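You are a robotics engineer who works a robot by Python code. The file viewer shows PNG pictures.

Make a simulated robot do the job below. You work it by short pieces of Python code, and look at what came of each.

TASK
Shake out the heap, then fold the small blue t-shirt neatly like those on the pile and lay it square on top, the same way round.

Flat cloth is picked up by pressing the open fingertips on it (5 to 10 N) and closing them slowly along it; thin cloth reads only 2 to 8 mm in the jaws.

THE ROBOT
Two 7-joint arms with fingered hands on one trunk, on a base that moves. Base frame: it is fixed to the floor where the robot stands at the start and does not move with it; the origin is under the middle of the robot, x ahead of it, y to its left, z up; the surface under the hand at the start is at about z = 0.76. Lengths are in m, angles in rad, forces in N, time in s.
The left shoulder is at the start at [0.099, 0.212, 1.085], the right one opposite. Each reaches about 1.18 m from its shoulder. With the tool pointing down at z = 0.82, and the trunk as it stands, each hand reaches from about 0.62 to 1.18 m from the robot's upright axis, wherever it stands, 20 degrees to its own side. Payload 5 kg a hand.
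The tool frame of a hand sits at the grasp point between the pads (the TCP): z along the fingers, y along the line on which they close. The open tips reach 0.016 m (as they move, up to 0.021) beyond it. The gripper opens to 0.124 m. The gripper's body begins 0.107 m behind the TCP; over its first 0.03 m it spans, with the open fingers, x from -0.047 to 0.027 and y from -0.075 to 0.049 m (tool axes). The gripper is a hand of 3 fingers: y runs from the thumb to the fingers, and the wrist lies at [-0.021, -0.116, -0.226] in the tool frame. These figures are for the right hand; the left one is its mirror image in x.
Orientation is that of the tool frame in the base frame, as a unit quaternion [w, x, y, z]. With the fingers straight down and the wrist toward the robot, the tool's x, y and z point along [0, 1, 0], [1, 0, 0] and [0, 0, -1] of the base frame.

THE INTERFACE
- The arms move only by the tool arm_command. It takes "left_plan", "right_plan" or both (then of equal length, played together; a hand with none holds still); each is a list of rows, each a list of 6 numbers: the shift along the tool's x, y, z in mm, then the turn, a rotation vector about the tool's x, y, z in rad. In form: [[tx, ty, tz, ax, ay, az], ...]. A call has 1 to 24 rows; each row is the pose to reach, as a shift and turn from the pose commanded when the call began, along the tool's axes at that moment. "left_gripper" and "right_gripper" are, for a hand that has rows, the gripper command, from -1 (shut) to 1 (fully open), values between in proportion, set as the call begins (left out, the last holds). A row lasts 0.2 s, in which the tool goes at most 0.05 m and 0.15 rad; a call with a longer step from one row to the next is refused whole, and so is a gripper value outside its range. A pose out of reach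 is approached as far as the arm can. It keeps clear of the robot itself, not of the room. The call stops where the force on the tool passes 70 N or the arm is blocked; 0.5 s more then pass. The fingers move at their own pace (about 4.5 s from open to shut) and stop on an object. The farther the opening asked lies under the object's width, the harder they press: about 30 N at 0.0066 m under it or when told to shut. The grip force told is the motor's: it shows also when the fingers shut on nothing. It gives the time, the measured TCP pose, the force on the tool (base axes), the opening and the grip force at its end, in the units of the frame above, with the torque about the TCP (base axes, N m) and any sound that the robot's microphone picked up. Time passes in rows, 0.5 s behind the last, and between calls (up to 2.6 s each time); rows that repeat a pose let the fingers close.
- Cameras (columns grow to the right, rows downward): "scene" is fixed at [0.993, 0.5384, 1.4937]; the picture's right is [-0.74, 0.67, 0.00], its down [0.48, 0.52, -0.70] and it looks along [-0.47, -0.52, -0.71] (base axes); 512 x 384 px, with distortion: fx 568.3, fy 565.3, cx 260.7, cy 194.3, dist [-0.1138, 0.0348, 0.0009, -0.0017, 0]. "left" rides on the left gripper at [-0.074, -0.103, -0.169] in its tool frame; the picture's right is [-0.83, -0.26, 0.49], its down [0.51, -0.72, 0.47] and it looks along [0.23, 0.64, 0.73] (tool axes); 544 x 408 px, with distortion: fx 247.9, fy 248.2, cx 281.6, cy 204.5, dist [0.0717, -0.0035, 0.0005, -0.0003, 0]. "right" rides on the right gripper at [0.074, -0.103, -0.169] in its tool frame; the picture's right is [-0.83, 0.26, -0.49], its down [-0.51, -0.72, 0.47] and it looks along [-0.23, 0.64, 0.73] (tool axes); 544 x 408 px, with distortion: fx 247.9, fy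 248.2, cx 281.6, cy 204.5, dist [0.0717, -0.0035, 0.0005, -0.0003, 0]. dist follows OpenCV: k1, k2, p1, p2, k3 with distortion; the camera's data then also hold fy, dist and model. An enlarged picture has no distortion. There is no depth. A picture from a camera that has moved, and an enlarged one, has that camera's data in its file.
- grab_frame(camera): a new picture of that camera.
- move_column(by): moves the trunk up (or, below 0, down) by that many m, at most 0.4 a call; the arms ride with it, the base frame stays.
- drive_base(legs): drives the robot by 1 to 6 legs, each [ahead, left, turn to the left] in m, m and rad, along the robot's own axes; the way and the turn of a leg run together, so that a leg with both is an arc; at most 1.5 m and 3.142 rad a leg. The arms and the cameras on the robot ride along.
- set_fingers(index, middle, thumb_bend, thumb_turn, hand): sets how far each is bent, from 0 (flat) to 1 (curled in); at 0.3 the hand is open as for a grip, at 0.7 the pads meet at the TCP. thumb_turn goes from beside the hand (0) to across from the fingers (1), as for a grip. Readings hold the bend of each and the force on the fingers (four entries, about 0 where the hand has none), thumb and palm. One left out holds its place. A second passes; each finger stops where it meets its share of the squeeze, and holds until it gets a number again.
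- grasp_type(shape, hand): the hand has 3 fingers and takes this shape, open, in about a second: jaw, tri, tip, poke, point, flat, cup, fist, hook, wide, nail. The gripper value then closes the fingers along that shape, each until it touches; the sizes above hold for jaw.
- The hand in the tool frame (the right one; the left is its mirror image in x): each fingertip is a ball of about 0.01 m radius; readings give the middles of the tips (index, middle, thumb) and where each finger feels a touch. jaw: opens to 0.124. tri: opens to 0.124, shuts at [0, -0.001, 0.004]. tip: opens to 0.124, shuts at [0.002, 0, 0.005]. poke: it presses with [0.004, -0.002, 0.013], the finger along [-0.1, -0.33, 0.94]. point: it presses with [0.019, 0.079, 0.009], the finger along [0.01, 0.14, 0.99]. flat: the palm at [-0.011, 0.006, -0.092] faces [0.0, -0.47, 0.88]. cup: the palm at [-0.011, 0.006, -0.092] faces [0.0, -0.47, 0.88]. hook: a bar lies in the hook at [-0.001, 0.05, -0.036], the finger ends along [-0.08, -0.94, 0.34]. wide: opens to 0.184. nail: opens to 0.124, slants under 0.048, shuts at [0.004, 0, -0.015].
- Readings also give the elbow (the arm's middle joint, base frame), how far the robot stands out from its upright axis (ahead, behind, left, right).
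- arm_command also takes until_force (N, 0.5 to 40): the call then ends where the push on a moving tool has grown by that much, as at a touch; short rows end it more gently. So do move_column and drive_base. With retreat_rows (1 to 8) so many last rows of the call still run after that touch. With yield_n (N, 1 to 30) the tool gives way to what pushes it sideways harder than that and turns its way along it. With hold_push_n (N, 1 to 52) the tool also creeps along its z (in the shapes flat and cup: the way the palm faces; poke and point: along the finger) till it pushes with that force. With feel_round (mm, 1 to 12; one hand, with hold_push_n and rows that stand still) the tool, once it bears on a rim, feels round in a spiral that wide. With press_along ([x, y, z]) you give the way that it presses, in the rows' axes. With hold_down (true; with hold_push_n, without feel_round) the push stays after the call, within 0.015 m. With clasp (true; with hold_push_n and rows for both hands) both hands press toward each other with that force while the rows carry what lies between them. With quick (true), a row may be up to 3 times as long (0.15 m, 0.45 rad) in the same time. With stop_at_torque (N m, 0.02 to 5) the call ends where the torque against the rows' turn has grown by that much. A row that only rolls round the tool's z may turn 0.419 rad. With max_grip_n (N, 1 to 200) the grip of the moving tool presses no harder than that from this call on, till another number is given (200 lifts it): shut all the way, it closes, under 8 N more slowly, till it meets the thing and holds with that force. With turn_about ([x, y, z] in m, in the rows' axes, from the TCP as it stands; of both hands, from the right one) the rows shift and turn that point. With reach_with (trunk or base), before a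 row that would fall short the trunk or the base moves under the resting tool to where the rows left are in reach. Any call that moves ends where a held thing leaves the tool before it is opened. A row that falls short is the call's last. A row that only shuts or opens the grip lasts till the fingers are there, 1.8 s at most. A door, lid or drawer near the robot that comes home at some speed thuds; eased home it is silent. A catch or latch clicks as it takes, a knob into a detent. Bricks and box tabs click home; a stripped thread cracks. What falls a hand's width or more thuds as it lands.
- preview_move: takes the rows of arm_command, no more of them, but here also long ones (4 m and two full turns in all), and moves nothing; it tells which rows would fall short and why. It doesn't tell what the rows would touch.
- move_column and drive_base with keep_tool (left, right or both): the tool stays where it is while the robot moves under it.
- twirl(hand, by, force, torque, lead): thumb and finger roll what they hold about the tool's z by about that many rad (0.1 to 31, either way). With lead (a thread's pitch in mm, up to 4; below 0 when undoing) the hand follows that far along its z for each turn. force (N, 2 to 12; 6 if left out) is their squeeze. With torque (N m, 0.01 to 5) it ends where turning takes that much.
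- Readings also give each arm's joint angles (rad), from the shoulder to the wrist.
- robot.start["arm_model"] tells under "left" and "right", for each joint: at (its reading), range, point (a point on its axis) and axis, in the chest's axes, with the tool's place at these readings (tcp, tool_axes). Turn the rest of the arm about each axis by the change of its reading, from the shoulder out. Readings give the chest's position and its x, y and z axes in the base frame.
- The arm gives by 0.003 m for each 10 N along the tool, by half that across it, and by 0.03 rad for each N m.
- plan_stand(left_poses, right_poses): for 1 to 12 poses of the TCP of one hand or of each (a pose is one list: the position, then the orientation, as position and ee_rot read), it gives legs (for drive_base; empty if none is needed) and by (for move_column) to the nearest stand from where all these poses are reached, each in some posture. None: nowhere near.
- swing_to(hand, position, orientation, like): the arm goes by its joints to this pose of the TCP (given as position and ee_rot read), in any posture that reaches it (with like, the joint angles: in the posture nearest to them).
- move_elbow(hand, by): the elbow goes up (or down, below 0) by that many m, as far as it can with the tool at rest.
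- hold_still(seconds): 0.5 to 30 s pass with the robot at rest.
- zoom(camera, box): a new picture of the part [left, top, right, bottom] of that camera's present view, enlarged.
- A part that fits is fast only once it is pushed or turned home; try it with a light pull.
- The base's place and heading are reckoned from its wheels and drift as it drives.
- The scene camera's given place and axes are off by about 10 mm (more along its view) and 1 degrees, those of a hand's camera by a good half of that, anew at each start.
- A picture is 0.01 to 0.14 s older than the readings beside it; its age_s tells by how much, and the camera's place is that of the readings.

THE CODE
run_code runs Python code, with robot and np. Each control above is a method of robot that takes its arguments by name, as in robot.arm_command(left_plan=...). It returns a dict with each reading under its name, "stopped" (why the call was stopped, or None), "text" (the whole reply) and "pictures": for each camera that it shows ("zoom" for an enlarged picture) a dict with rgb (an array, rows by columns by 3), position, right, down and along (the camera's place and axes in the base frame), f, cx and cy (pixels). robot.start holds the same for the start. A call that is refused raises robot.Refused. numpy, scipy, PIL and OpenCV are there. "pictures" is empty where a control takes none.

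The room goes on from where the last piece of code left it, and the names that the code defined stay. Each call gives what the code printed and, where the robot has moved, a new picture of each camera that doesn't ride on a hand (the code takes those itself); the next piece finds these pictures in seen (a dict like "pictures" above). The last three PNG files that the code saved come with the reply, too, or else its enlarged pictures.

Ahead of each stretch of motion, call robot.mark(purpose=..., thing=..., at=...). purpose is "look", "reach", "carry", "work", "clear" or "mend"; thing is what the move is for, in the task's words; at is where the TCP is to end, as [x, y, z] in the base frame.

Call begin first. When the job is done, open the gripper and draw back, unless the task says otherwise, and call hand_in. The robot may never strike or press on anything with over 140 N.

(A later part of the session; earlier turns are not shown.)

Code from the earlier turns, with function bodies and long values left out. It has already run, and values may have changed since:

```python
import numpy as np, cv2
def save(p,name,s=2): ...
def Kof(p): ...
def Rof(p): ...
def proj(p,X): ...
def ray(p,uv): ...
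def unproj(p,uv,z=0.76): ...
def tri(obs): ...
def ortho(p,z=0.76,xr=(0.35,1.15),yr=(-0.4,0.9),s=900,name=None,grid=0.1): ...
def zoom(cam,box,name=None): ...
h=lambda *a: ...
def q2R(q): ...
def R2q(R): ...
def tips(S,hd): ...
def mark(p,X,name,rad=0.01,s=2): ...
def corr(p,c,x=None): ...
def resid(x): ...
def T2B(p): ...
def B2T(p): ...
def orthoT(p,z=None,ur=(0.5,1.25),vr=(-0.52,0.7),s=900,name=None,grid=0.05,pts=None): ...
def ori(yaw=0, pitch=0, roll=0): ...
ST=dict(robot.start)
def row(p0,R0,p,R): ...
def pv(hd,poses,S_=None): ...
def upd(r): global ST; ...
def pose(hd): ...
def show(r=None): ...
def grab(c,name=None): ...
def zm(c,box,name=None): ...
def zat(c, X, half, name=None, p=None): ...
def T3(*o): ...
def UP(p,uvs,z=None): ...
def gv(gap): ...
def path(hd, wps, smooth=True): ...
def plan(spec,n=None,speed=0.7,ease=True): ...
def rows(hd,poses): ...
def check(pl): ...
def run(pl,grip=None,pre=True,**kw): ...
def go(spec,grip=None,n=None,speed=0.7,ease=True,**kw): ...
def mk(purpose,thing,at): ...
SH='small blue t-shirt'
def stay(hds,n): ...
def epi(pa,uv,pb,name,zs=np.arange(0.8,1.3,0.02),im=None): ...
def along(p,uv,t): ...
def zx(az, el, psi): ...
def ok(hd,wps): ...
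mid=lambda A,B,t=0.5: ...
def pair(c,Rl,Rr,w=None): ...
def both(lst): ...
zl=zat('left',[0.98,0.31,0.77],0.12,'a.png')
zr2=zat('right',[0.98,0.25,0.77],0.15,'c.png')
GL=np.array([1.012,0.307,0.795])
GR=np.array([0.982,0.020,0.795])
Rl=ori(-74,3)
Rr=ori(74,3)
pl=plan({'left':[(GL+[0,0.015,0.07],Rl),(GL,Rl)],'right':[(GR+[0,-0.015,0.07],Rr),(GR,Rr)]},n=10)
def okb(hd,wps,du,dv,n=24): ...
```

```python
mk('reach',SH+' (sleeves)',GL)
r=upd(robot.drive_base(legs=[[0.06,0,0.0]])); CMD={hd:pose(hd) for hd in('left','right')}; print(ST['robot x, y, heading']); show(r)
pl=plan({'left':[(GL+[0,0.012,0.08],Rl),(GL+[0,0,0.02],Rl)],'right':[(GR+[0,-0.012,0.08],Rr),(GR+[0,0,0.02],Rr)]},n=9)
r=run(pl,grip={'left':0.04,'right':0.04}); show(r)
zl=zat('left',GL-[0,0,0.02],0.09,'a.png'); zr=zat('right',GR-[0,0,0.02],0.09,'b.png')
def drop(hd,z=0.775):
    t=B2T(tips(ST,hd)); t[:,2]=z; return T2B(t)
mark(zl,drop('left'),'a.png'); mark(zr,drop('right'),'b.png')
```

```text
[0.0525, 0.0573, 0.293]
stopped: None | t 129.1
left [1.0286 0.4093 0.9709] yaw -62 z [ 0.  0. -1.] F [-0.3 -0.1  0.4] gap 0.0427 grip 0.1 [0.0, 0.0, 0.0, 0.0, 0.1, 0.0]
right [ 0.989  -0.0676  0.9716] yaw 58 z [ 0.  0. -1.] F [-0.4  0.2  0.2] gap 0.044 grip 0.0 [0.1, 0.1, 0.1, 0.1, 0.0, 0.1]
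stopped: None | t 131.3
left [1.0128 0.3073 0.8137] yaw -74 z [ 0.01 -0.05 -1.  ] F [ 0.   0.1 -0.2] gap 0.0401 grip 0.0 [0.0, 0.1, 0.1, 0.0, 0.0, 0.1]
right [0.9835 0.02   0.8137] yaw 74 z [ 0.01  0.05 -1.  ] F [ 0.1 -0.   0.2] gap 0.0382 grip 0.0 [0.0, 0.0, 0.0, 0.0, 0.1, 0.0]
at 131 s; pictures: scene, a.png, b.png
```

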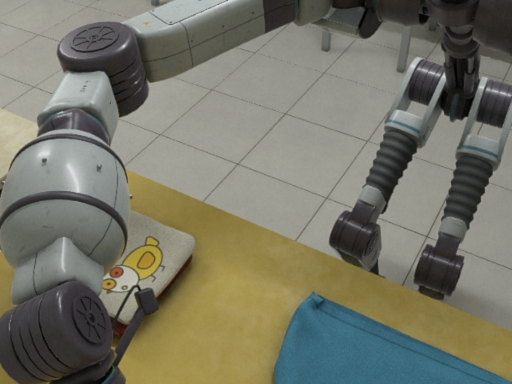

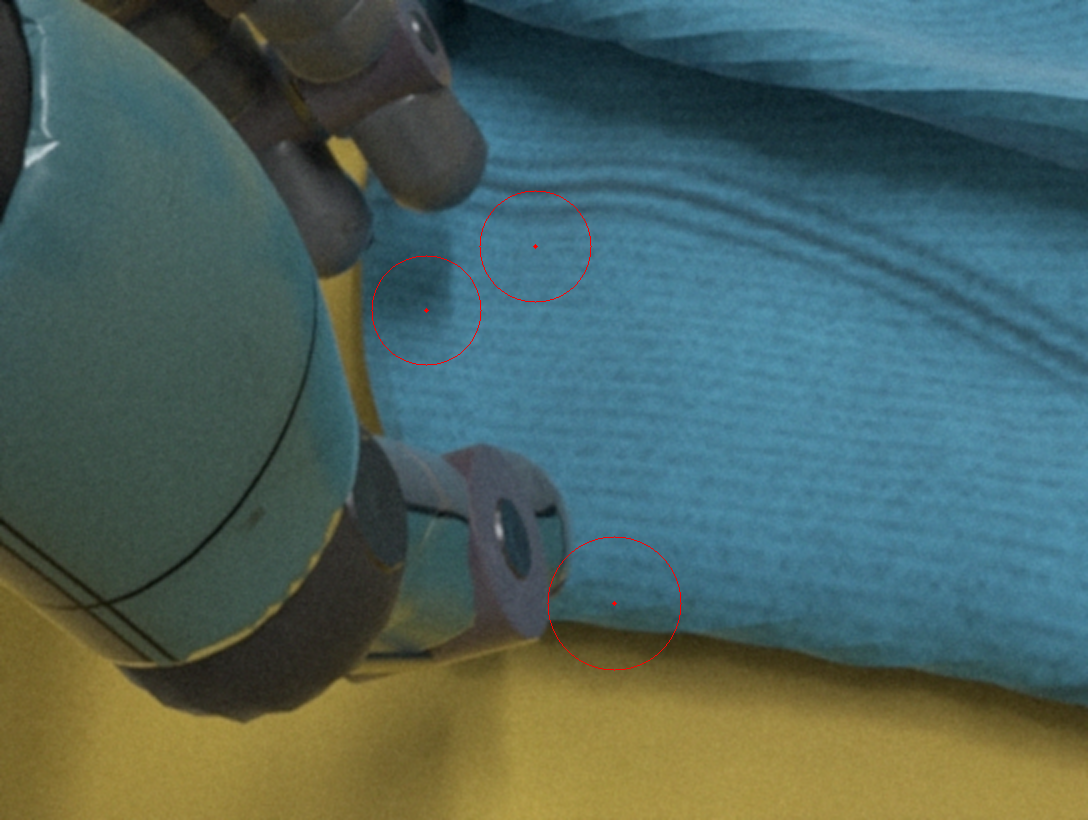

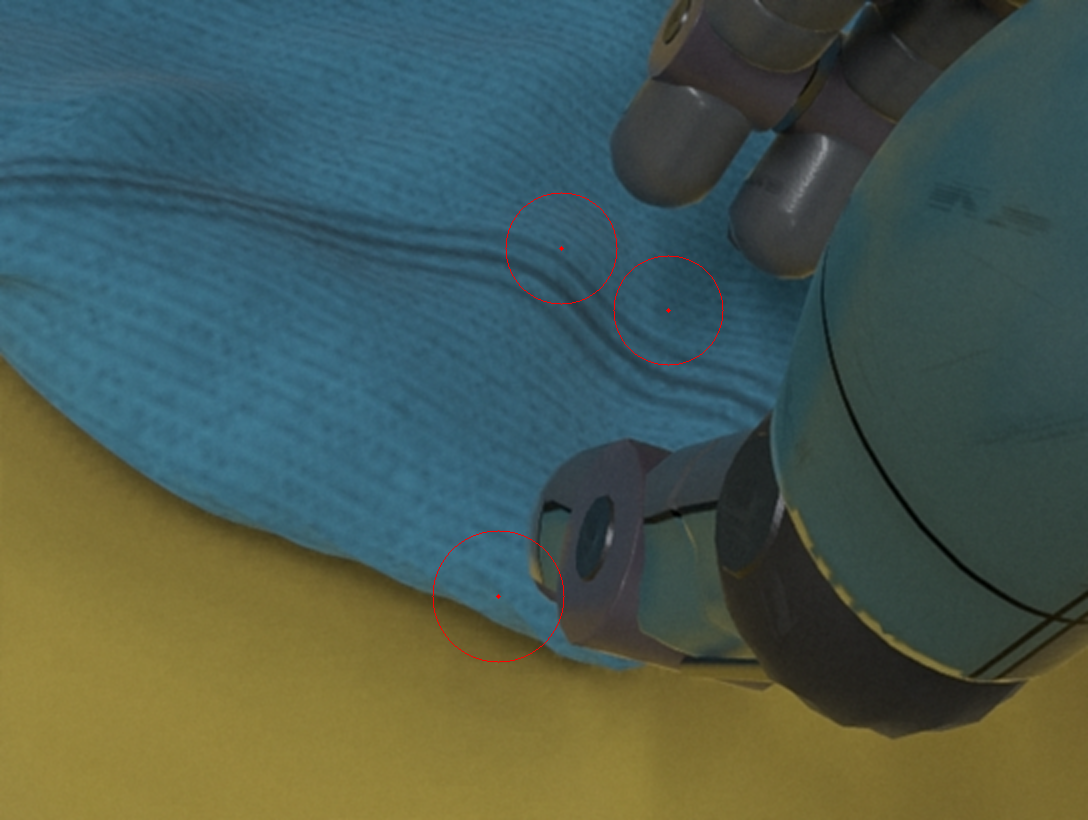

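```python
pl=plan({'left':[([1.011,0.306,0.789],Rl)],'right':[([0.982,0.020,0.789],Rr)]},n=3)
r=run(pl); show(r)
r=run(stay(['left','right'],6),pre=False,hold_push_n=7); show(r); print(ST['left_torque'],ST['right_torque'])
zl=zat('left',pose('left')[0],0.09,'a.png'); zr=zat('right',pose('right')[0],0.09,'b.png')
```

```text
stopped: None | t 132.4
left [1.0124 0.306  0.7872] yaw -74 z [ 0.01 -0.05 -1.  ] F [ 0.3 -0.1  0.2] gap 0.0401 grip 0.1 [0.0, 0.1, 0.0, 0.0, 0.1, 0.1]
right [0.9835 0.0205 0.7876] yaw 74 z [ 0.01  0.05 -1.  ] F [ 0.2 -0.1  0.4] gap 0.0382 grip 0.0 [0.0, 0.0, 0.1, 0.0, 0.0, 0.1]
stopped: None | t 133.7
left [1.0117 0.3056 0.7836] yaw -74 z [ 0.01 -0.05 -1.  ] F [0.3 0.6 5.6] gap 0.0411 grip 0.1 [0.0, 0.1, 0.0, 0.1, 0.0, 0.0]
right [0.9826 0.0205 0.7772] yaw 74 z [ 0.01  0.05 -1.  ] F [ 0.8 -0.6  6.1] gap 0.0388 grip 0.1 [0.0, 0.0, 0.0, 0.1, 3.3, 0.1]
[0.12, 0.1, -0.01] [-0.17, 0.07, 0.07]
at 134 s; pictures: scene, a.png, b.png
```

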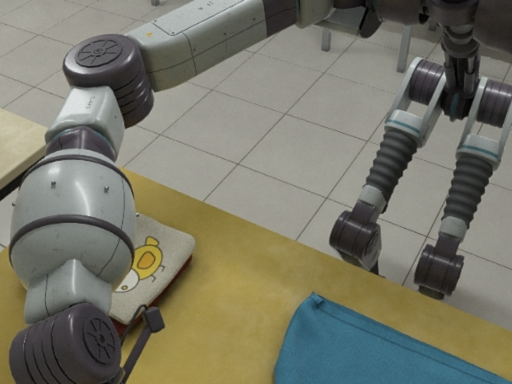

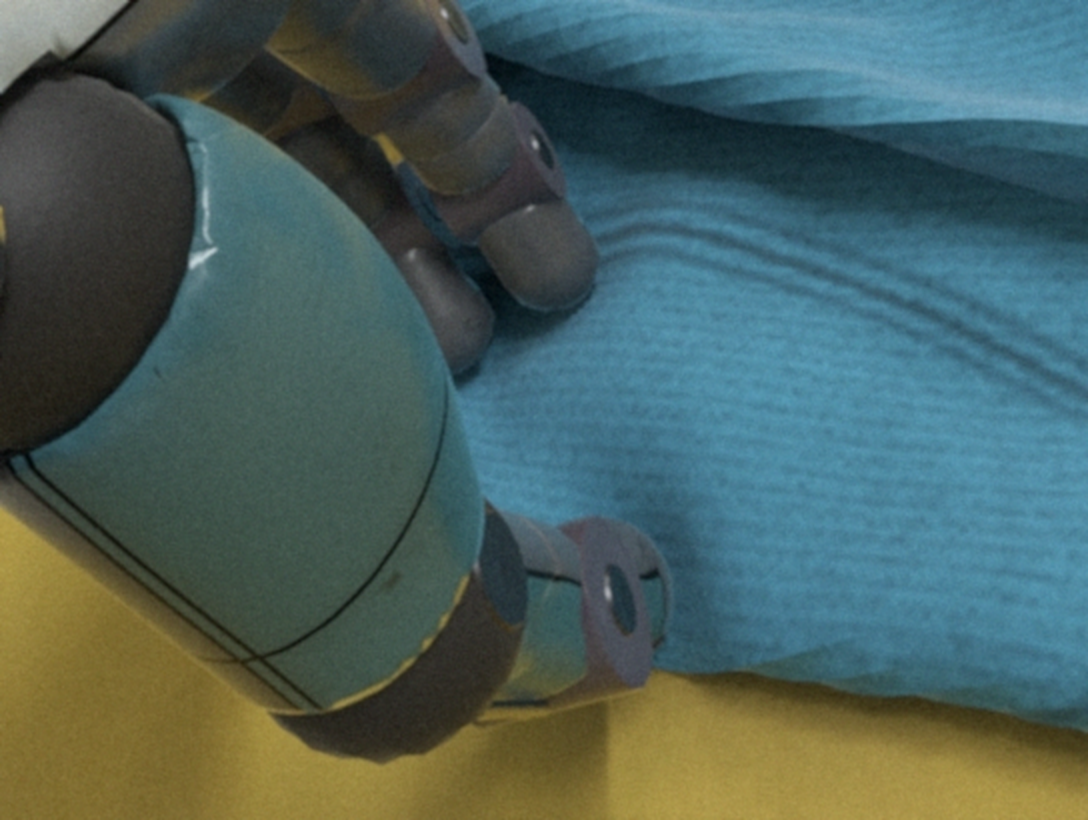

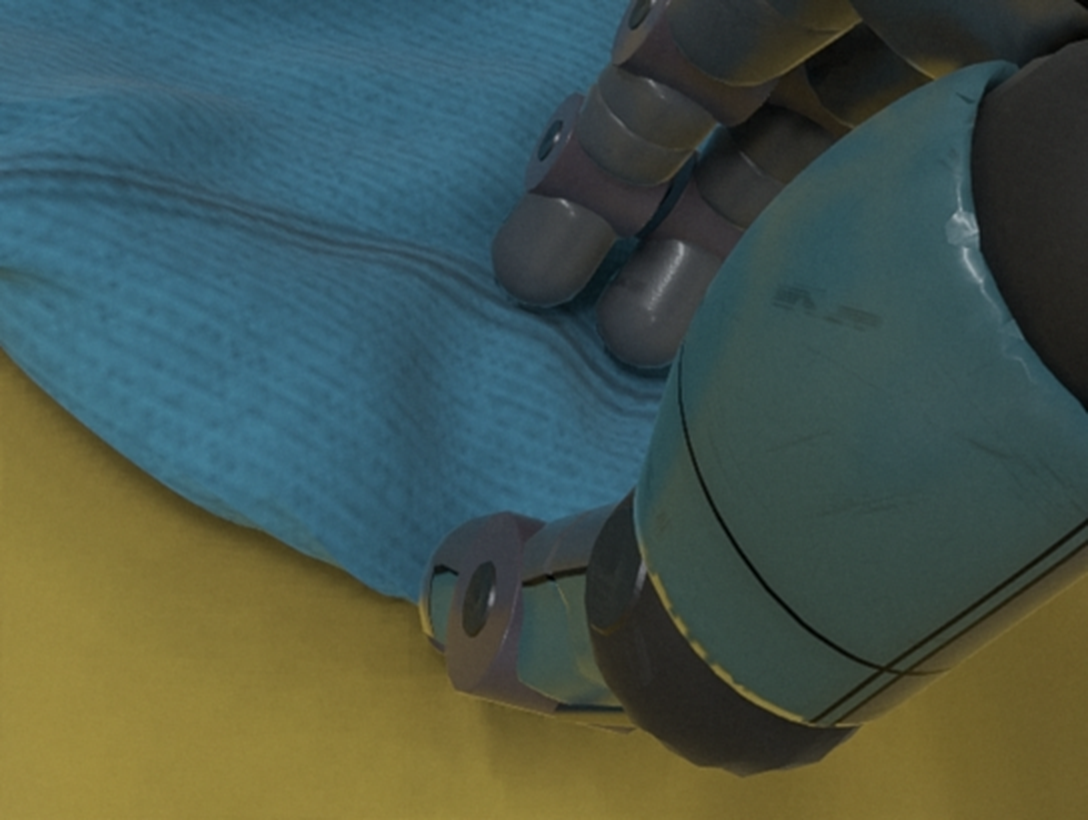

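```python
r=run(stay(['left','right'],8),grip={'left':0,'right':0},pre=False,hold_push_n=7); show(r)
zl=zat('left',pose('left')[0],0.09,'a.png'); zr=zat('right',pose('right')[0],0.09,'b.png')
```

```text
stopped: None | t 137.5
left [1.0119 0.305  0.7834] yaw -74 z [ 0.01 -0.05 -1.  ] F [-1.   0.   5.4] gap 0.0 grip 29.3 [0.0, 0.0, 0.2, 0.0, 0.0, 0.0]
right [0.9825 0.0213 0.777 ] yaw 74 z [ 0.02  0.05 -1.  ] F [0.1 0.1 7.6] gap 0.0 grip 29.9 [0.0, 0.0, 0.1, 0.0, 1.4, 0.0]
at 138 s; pictures: scene, a.png, b.png
```

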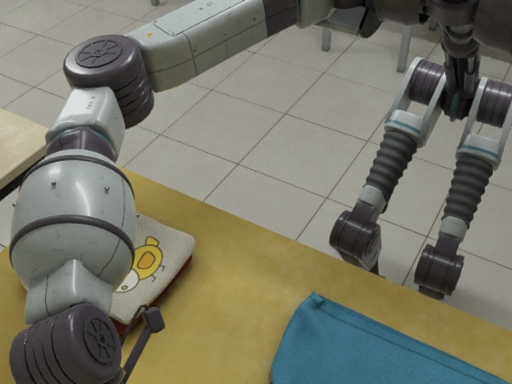

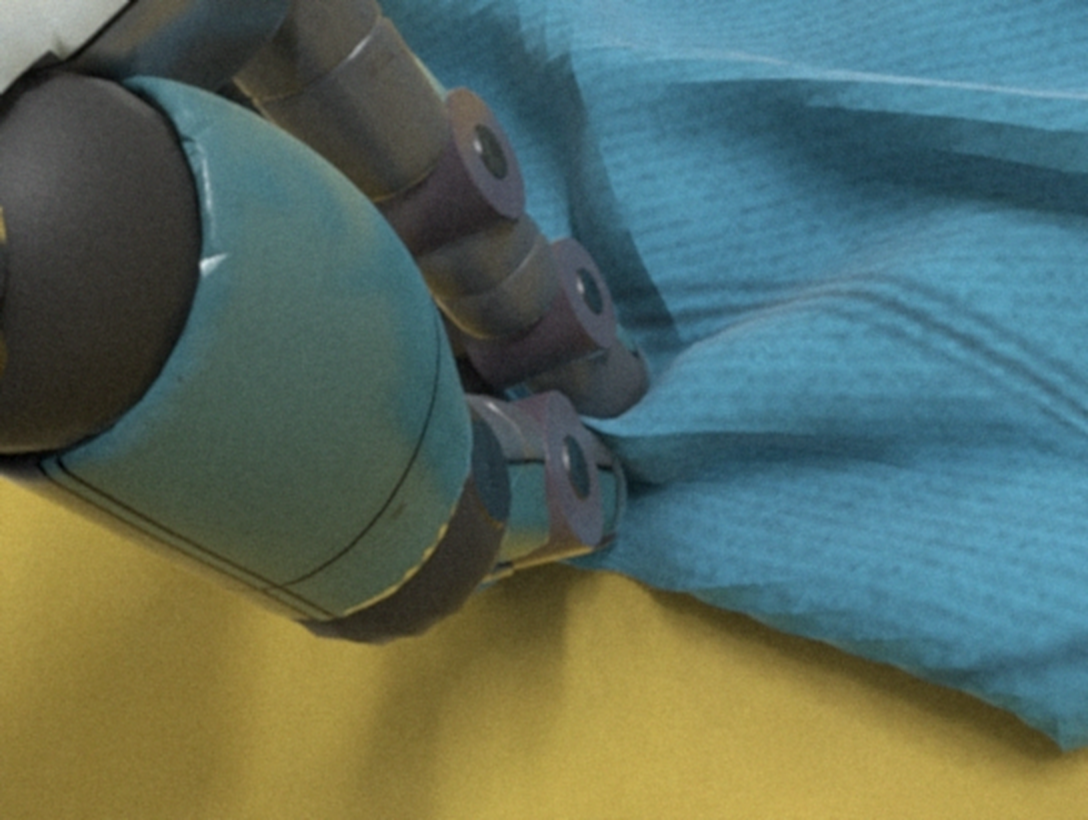

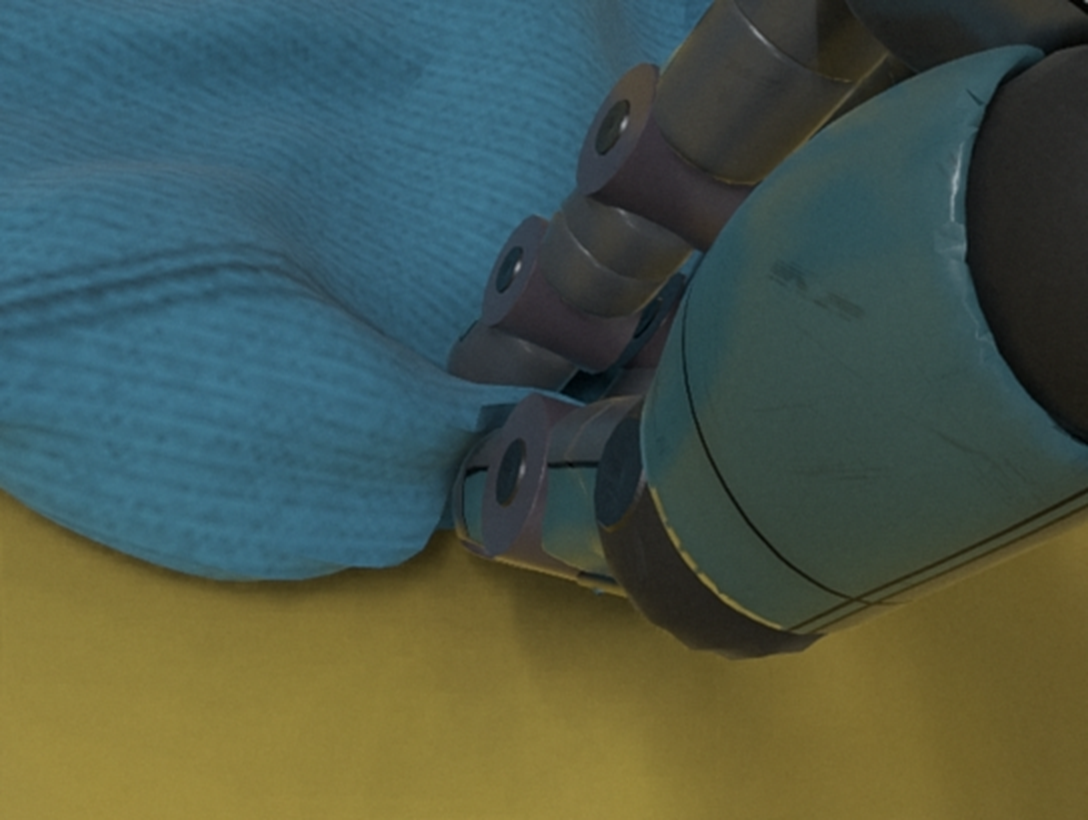

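```python
mk('work','spread the t-shirt face down',[1.015,0.335,0.82])
r=go({'left':[([1.012,0.312,0.805],None),([1.015,0.335,0.82],None)],'right':[([0.988,0.018,0.802],None),([1.01,0.01,0.82],None)]},n=7); show(r)
pL=grab('left','a.png'); pr=grab('right','b.png')
```

```text
stopped: None | t 139.4
left [1.0153 0.3346 0.8155] yaw -74 z [ 0.01 -0.05 -1.  ] F [-0.1 -0.9  0. ] gap 0.0 grip 29.9 [0.1, 0.1, 0.1, 0.1, 0.0, 0.0]
right [1.0107 0.0095 0.8162] yaw 74 z [ 0.01  0.05 -1.  ] F [ 0.2  0.9 -0.4] gap 0.0 grip 30.4 [0.0, 0.1, 0.1, 0.1, 0.0, 0.1]
at 140 s; pictures: scene, a.png, b.png
```

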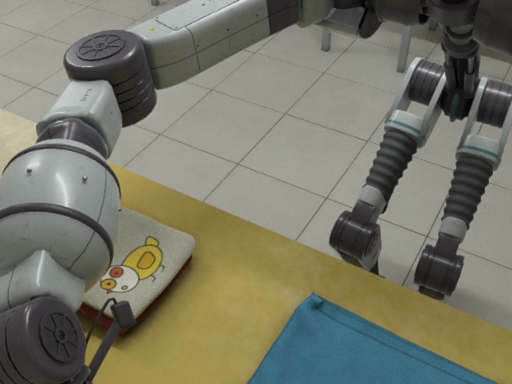

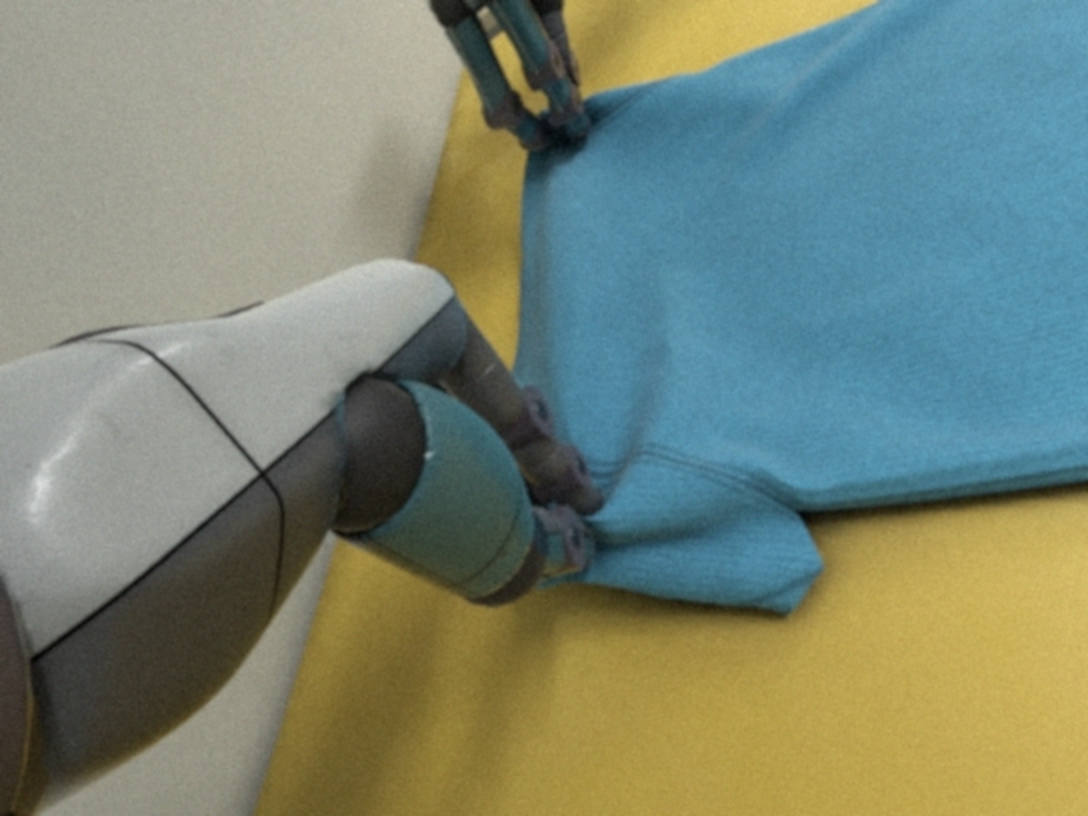

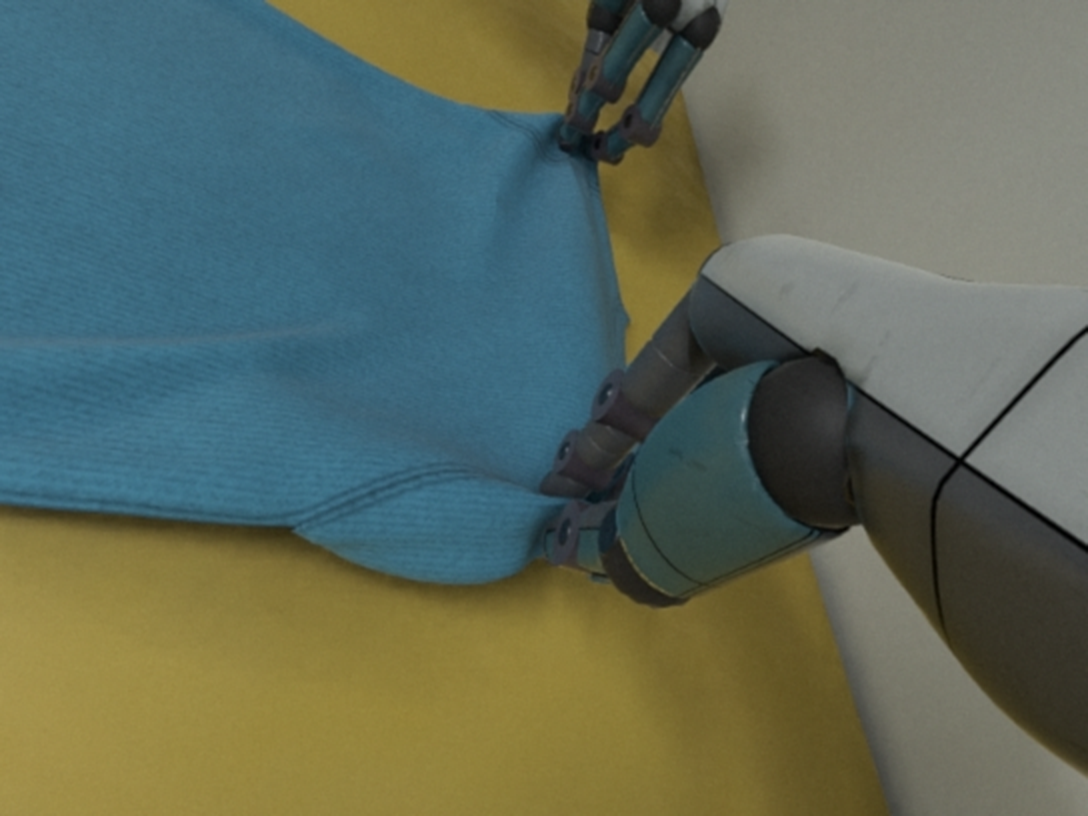

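```python
ps=grab('scene')
def mosaic(name,ur=(0.55,1.2),vr=(-0.12,0.5),z=0.768,s=1400,pts=None):
    global pL,pr,ps
    pL=grab('left'); pr=grab('right'); ps=grab('scene')
    orthoT(pL,z,ur,vr,s,'a.png',pts=pts); orthoT(pr,z,ur,vr,s,'b.png',pts=pts); orthoT(ps,z,ur,vr,s,'c.png',pts=pts)
mosaic('')
```

```text
at 140 s; pictures: a.png, b.png, c.png
```

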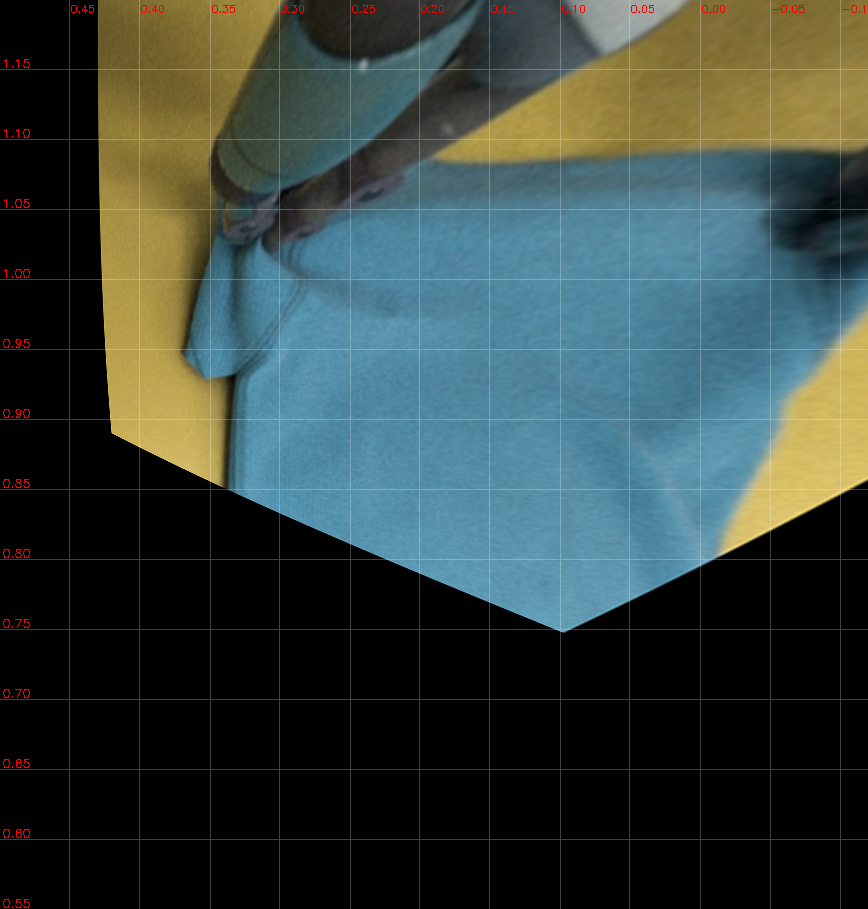

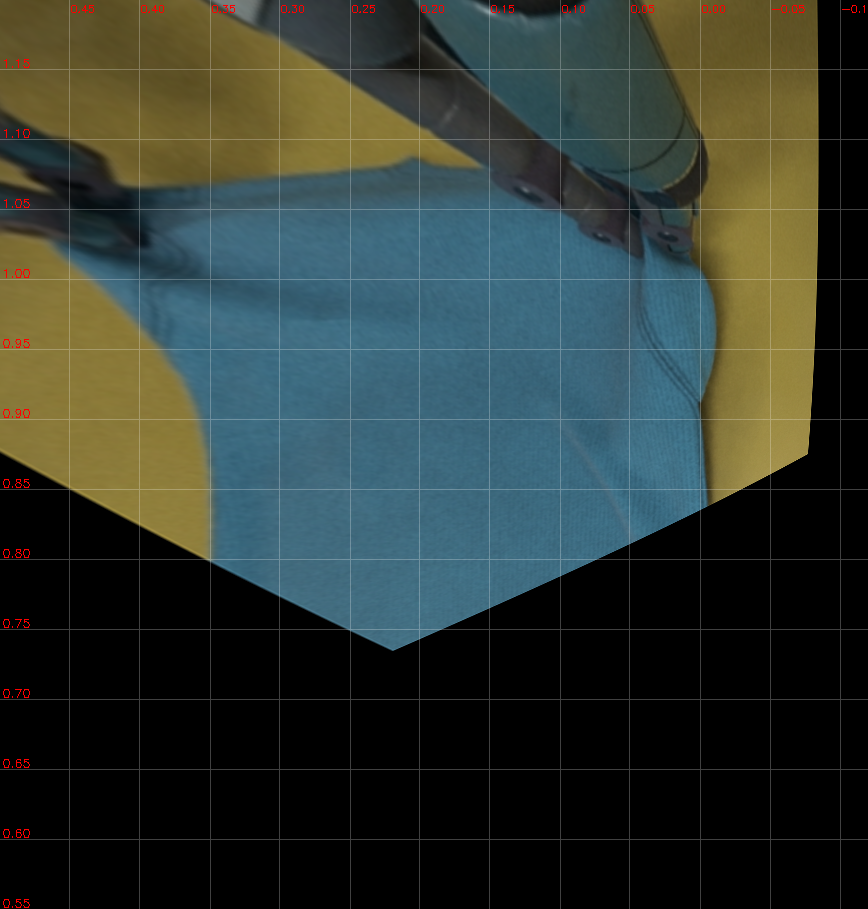

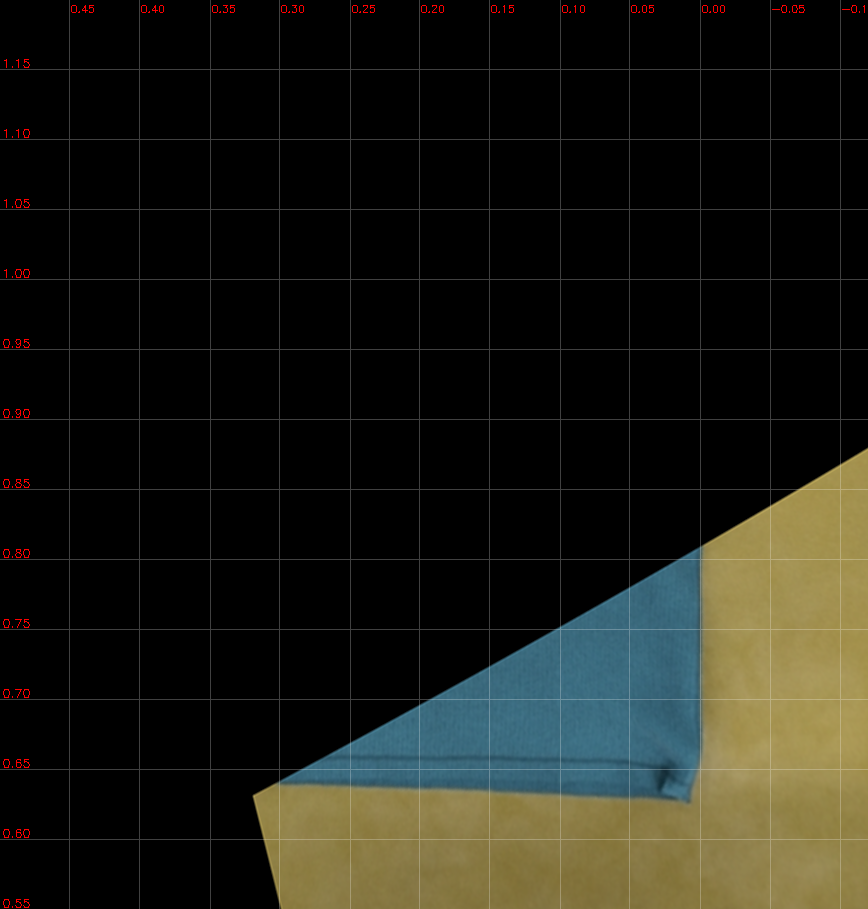

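```python
mk('work','fold the right sleeve in',[1.012,0.138,0.803])
pl=plan({'left':[([1.014,0.335,0.80],None),([1.013,0.335,0.79],None),([1.013,0.335,0.79],None),([1.013,0.335,0.79],None)],
         'right':[([1.011,0.030,0.832],ori(76,-3)),([1.012,0.078,0.846],ori(78,-12)),([1.012,0.120,0.828],ori(78,-20)),([1.012,0.138,0.803],ori(78,-25))]},n=12)
r=run(pl); show(r)
pL=grab('left','a.png'); pr=grab('right','b.png'); zl=zat('left',[0.98,0.12,0.78],0.16,'c.png')
```

```text
stopped: None | t 142.7
left [1.0134 0.3353 0.7858] yaw -74 z [ 0.01 -0.05 -1.  ] F [0.1 0.1 0.9] gap 0.0 grip 30.3 [0.1, 0.0, 0.1, 0.1, 0.0, 0.1]
right [1.0118 0.1378 0.799 ] yaw 78 z [-0.09 -0.41 -0.91] F [-0.3 -0.1  0. ] gap 0.0 grip 29.8 [0.0, 0.1, 0.1, 0.0, 0.0, 0.0]
at 143 s; pictures: scene, a.png, b.png, c.png
```

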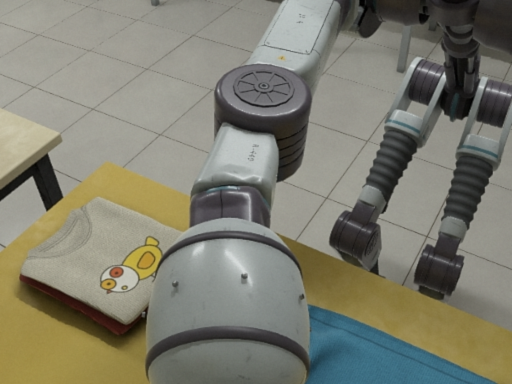

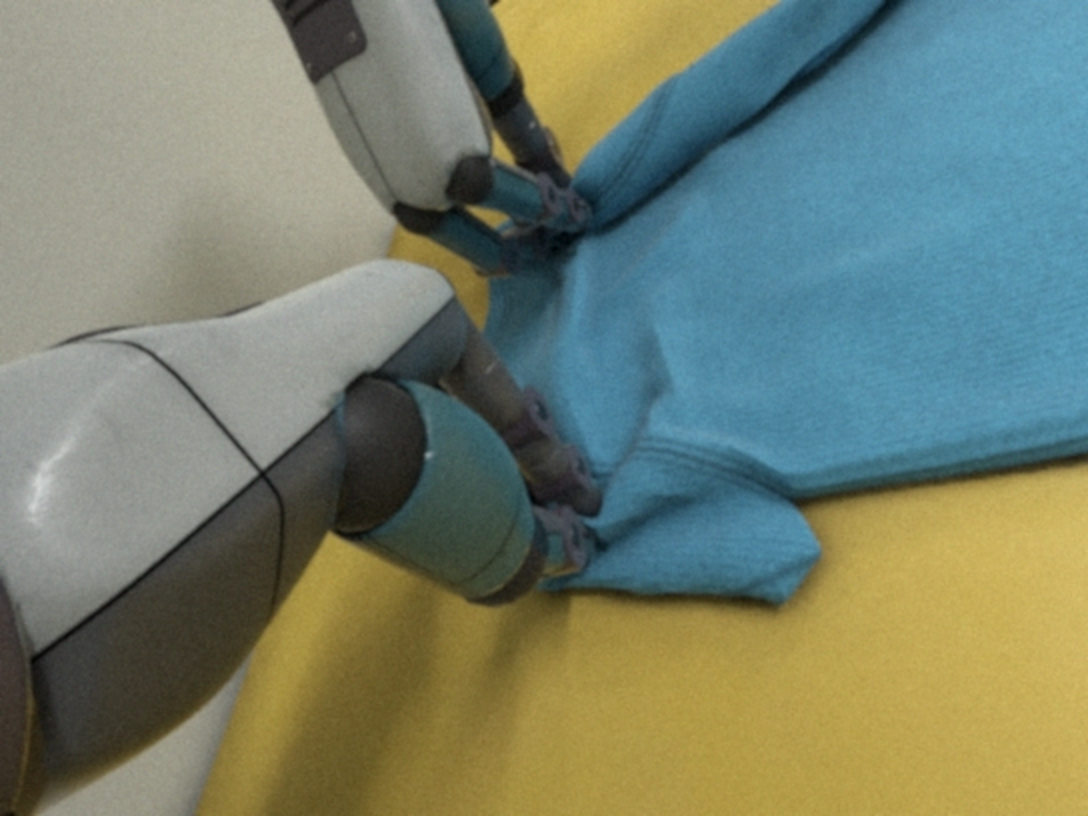

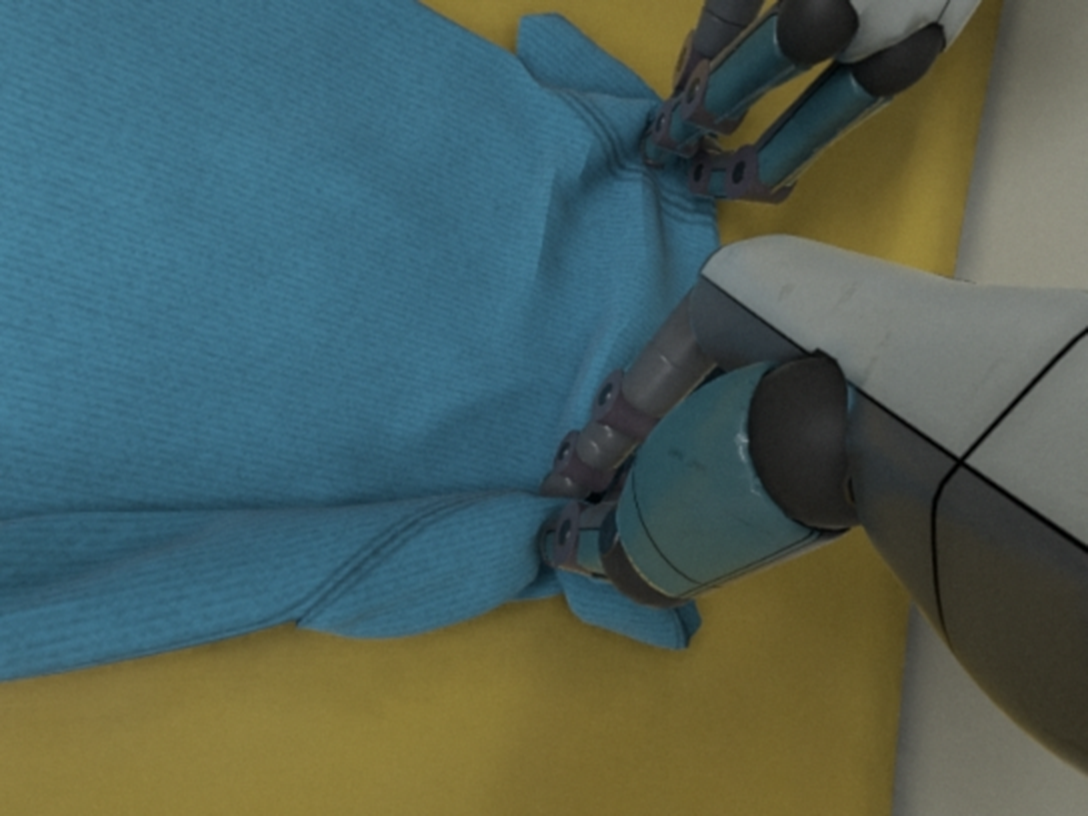

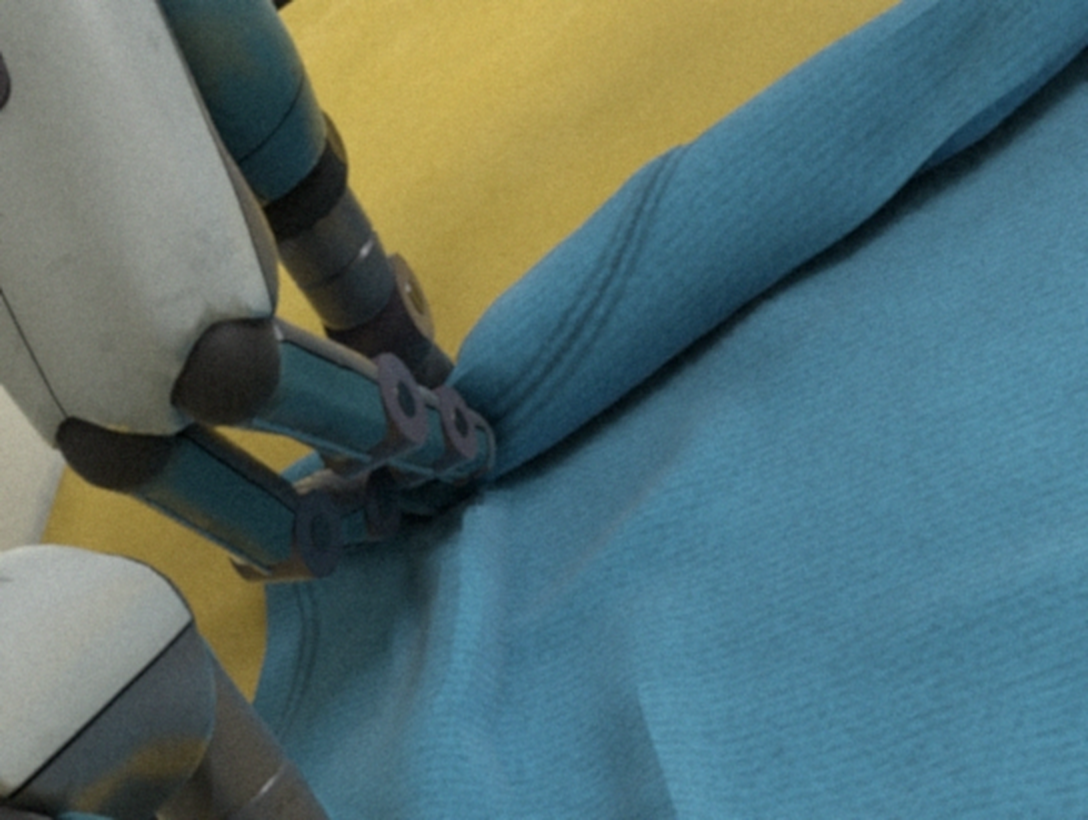

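```python
zr=zm('right',[230,240,370,345],'a.png'); zr2=zm('right',[90,225,300,345],'c.png'); orthoT(pr,0.775,(0.7,1.15),(-0.05,0.42),2000,'b.png')
```

```text
at 143 s; pictures: a.png, c.png, b.png
```

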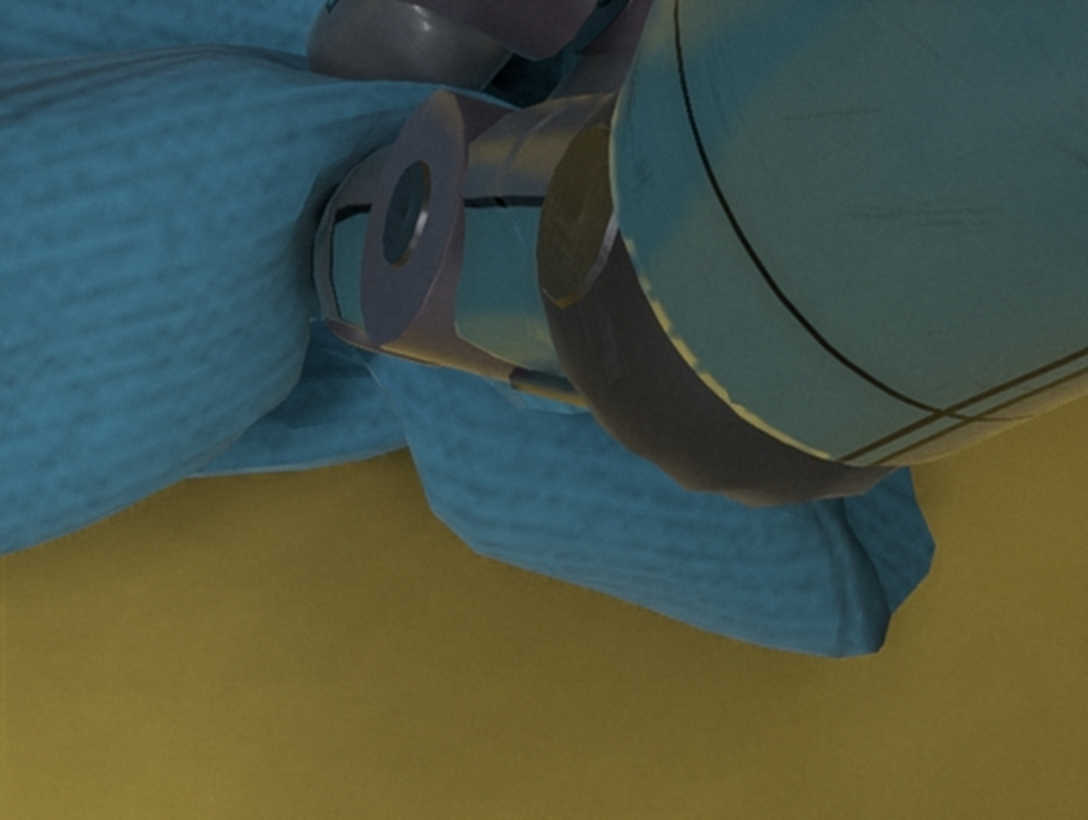

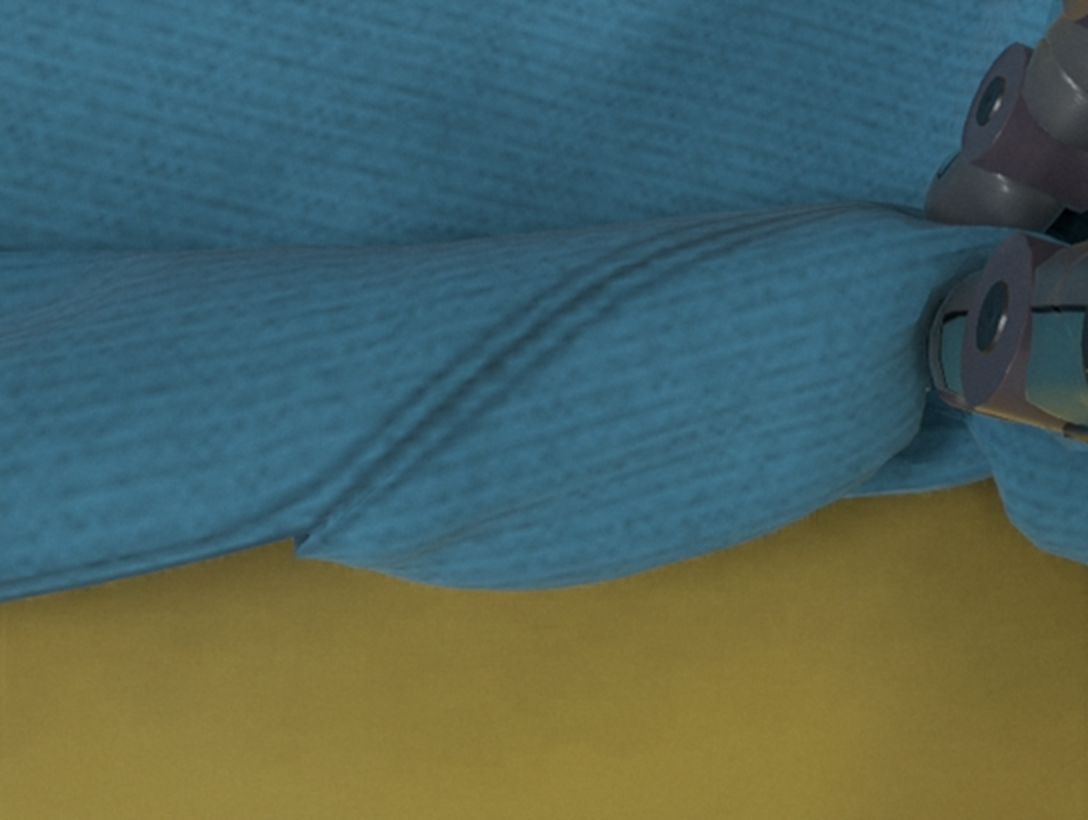

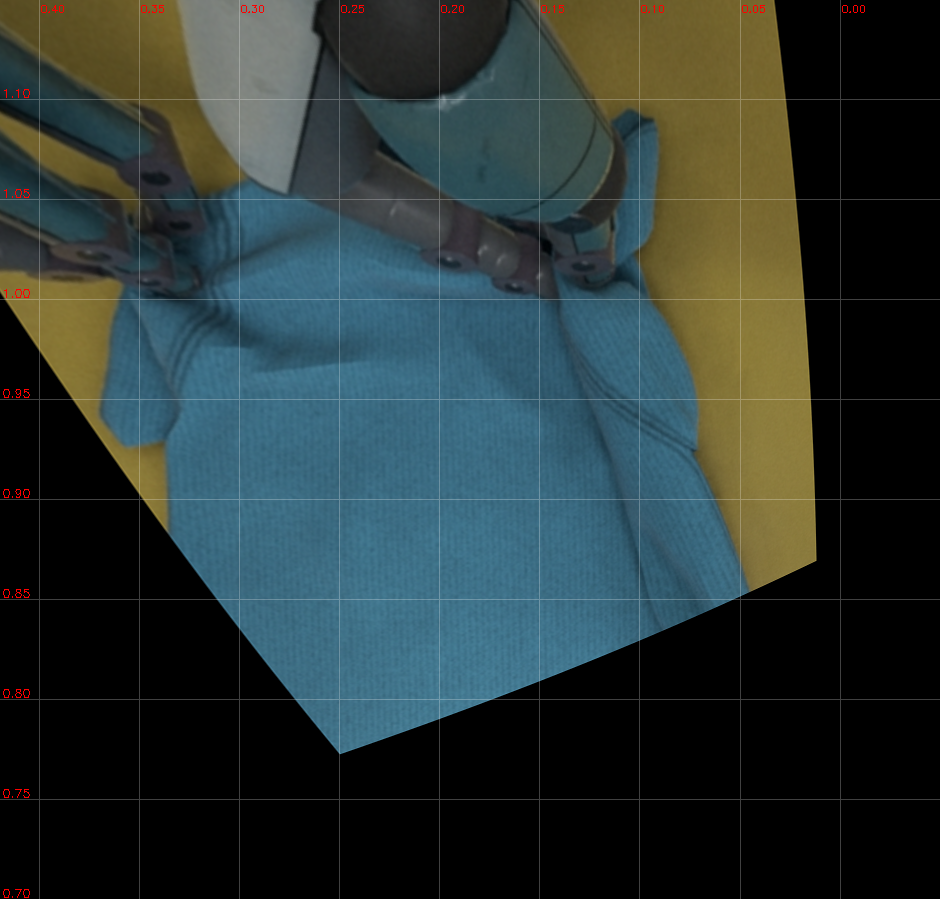

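```python
mk('mend',SH+' (sleeves)',[0.985,0.012,0.91])
pl=plan({'left':[([1.008,0.335,0.82],None),([0.997,0.335,0.87],ori(-74,-5)),([0.985,0.335,0.91],ori(-74,-12))],
         'right':[([1.008,0.10,0.845],ori(78,-20)),([0.997,0.045,0.885],ori(76,-15)),([0.985,0.012,0.91],ori(74,-12))]},n=8)
r=run(pl); show(r)
pL=grab('left','a.png'); pr=grab('right','b.png')
```

```text
stopped: None | t 145.0
left [0.9849 0.3355 0.9048] yaw -74 z [-0.06  0.2  -0.98] F [ 0.4 -1.5 -0.4] gap 0.0 grip 29.8 [0.0, 0.0, 0.1, 0.1, 0.0, 0.0]
right [0.9862 0.0124 0.9057] yaw 74 z [-0.06 -0.2  -0.98] F [-0.1  1.7 -0.3] gap 0.0 grip 29.9 [0.1, 0.0, 0.0, 0.0, 0.0, 0.1]
at 146 s; pictures: scene, a.png, b.png
```

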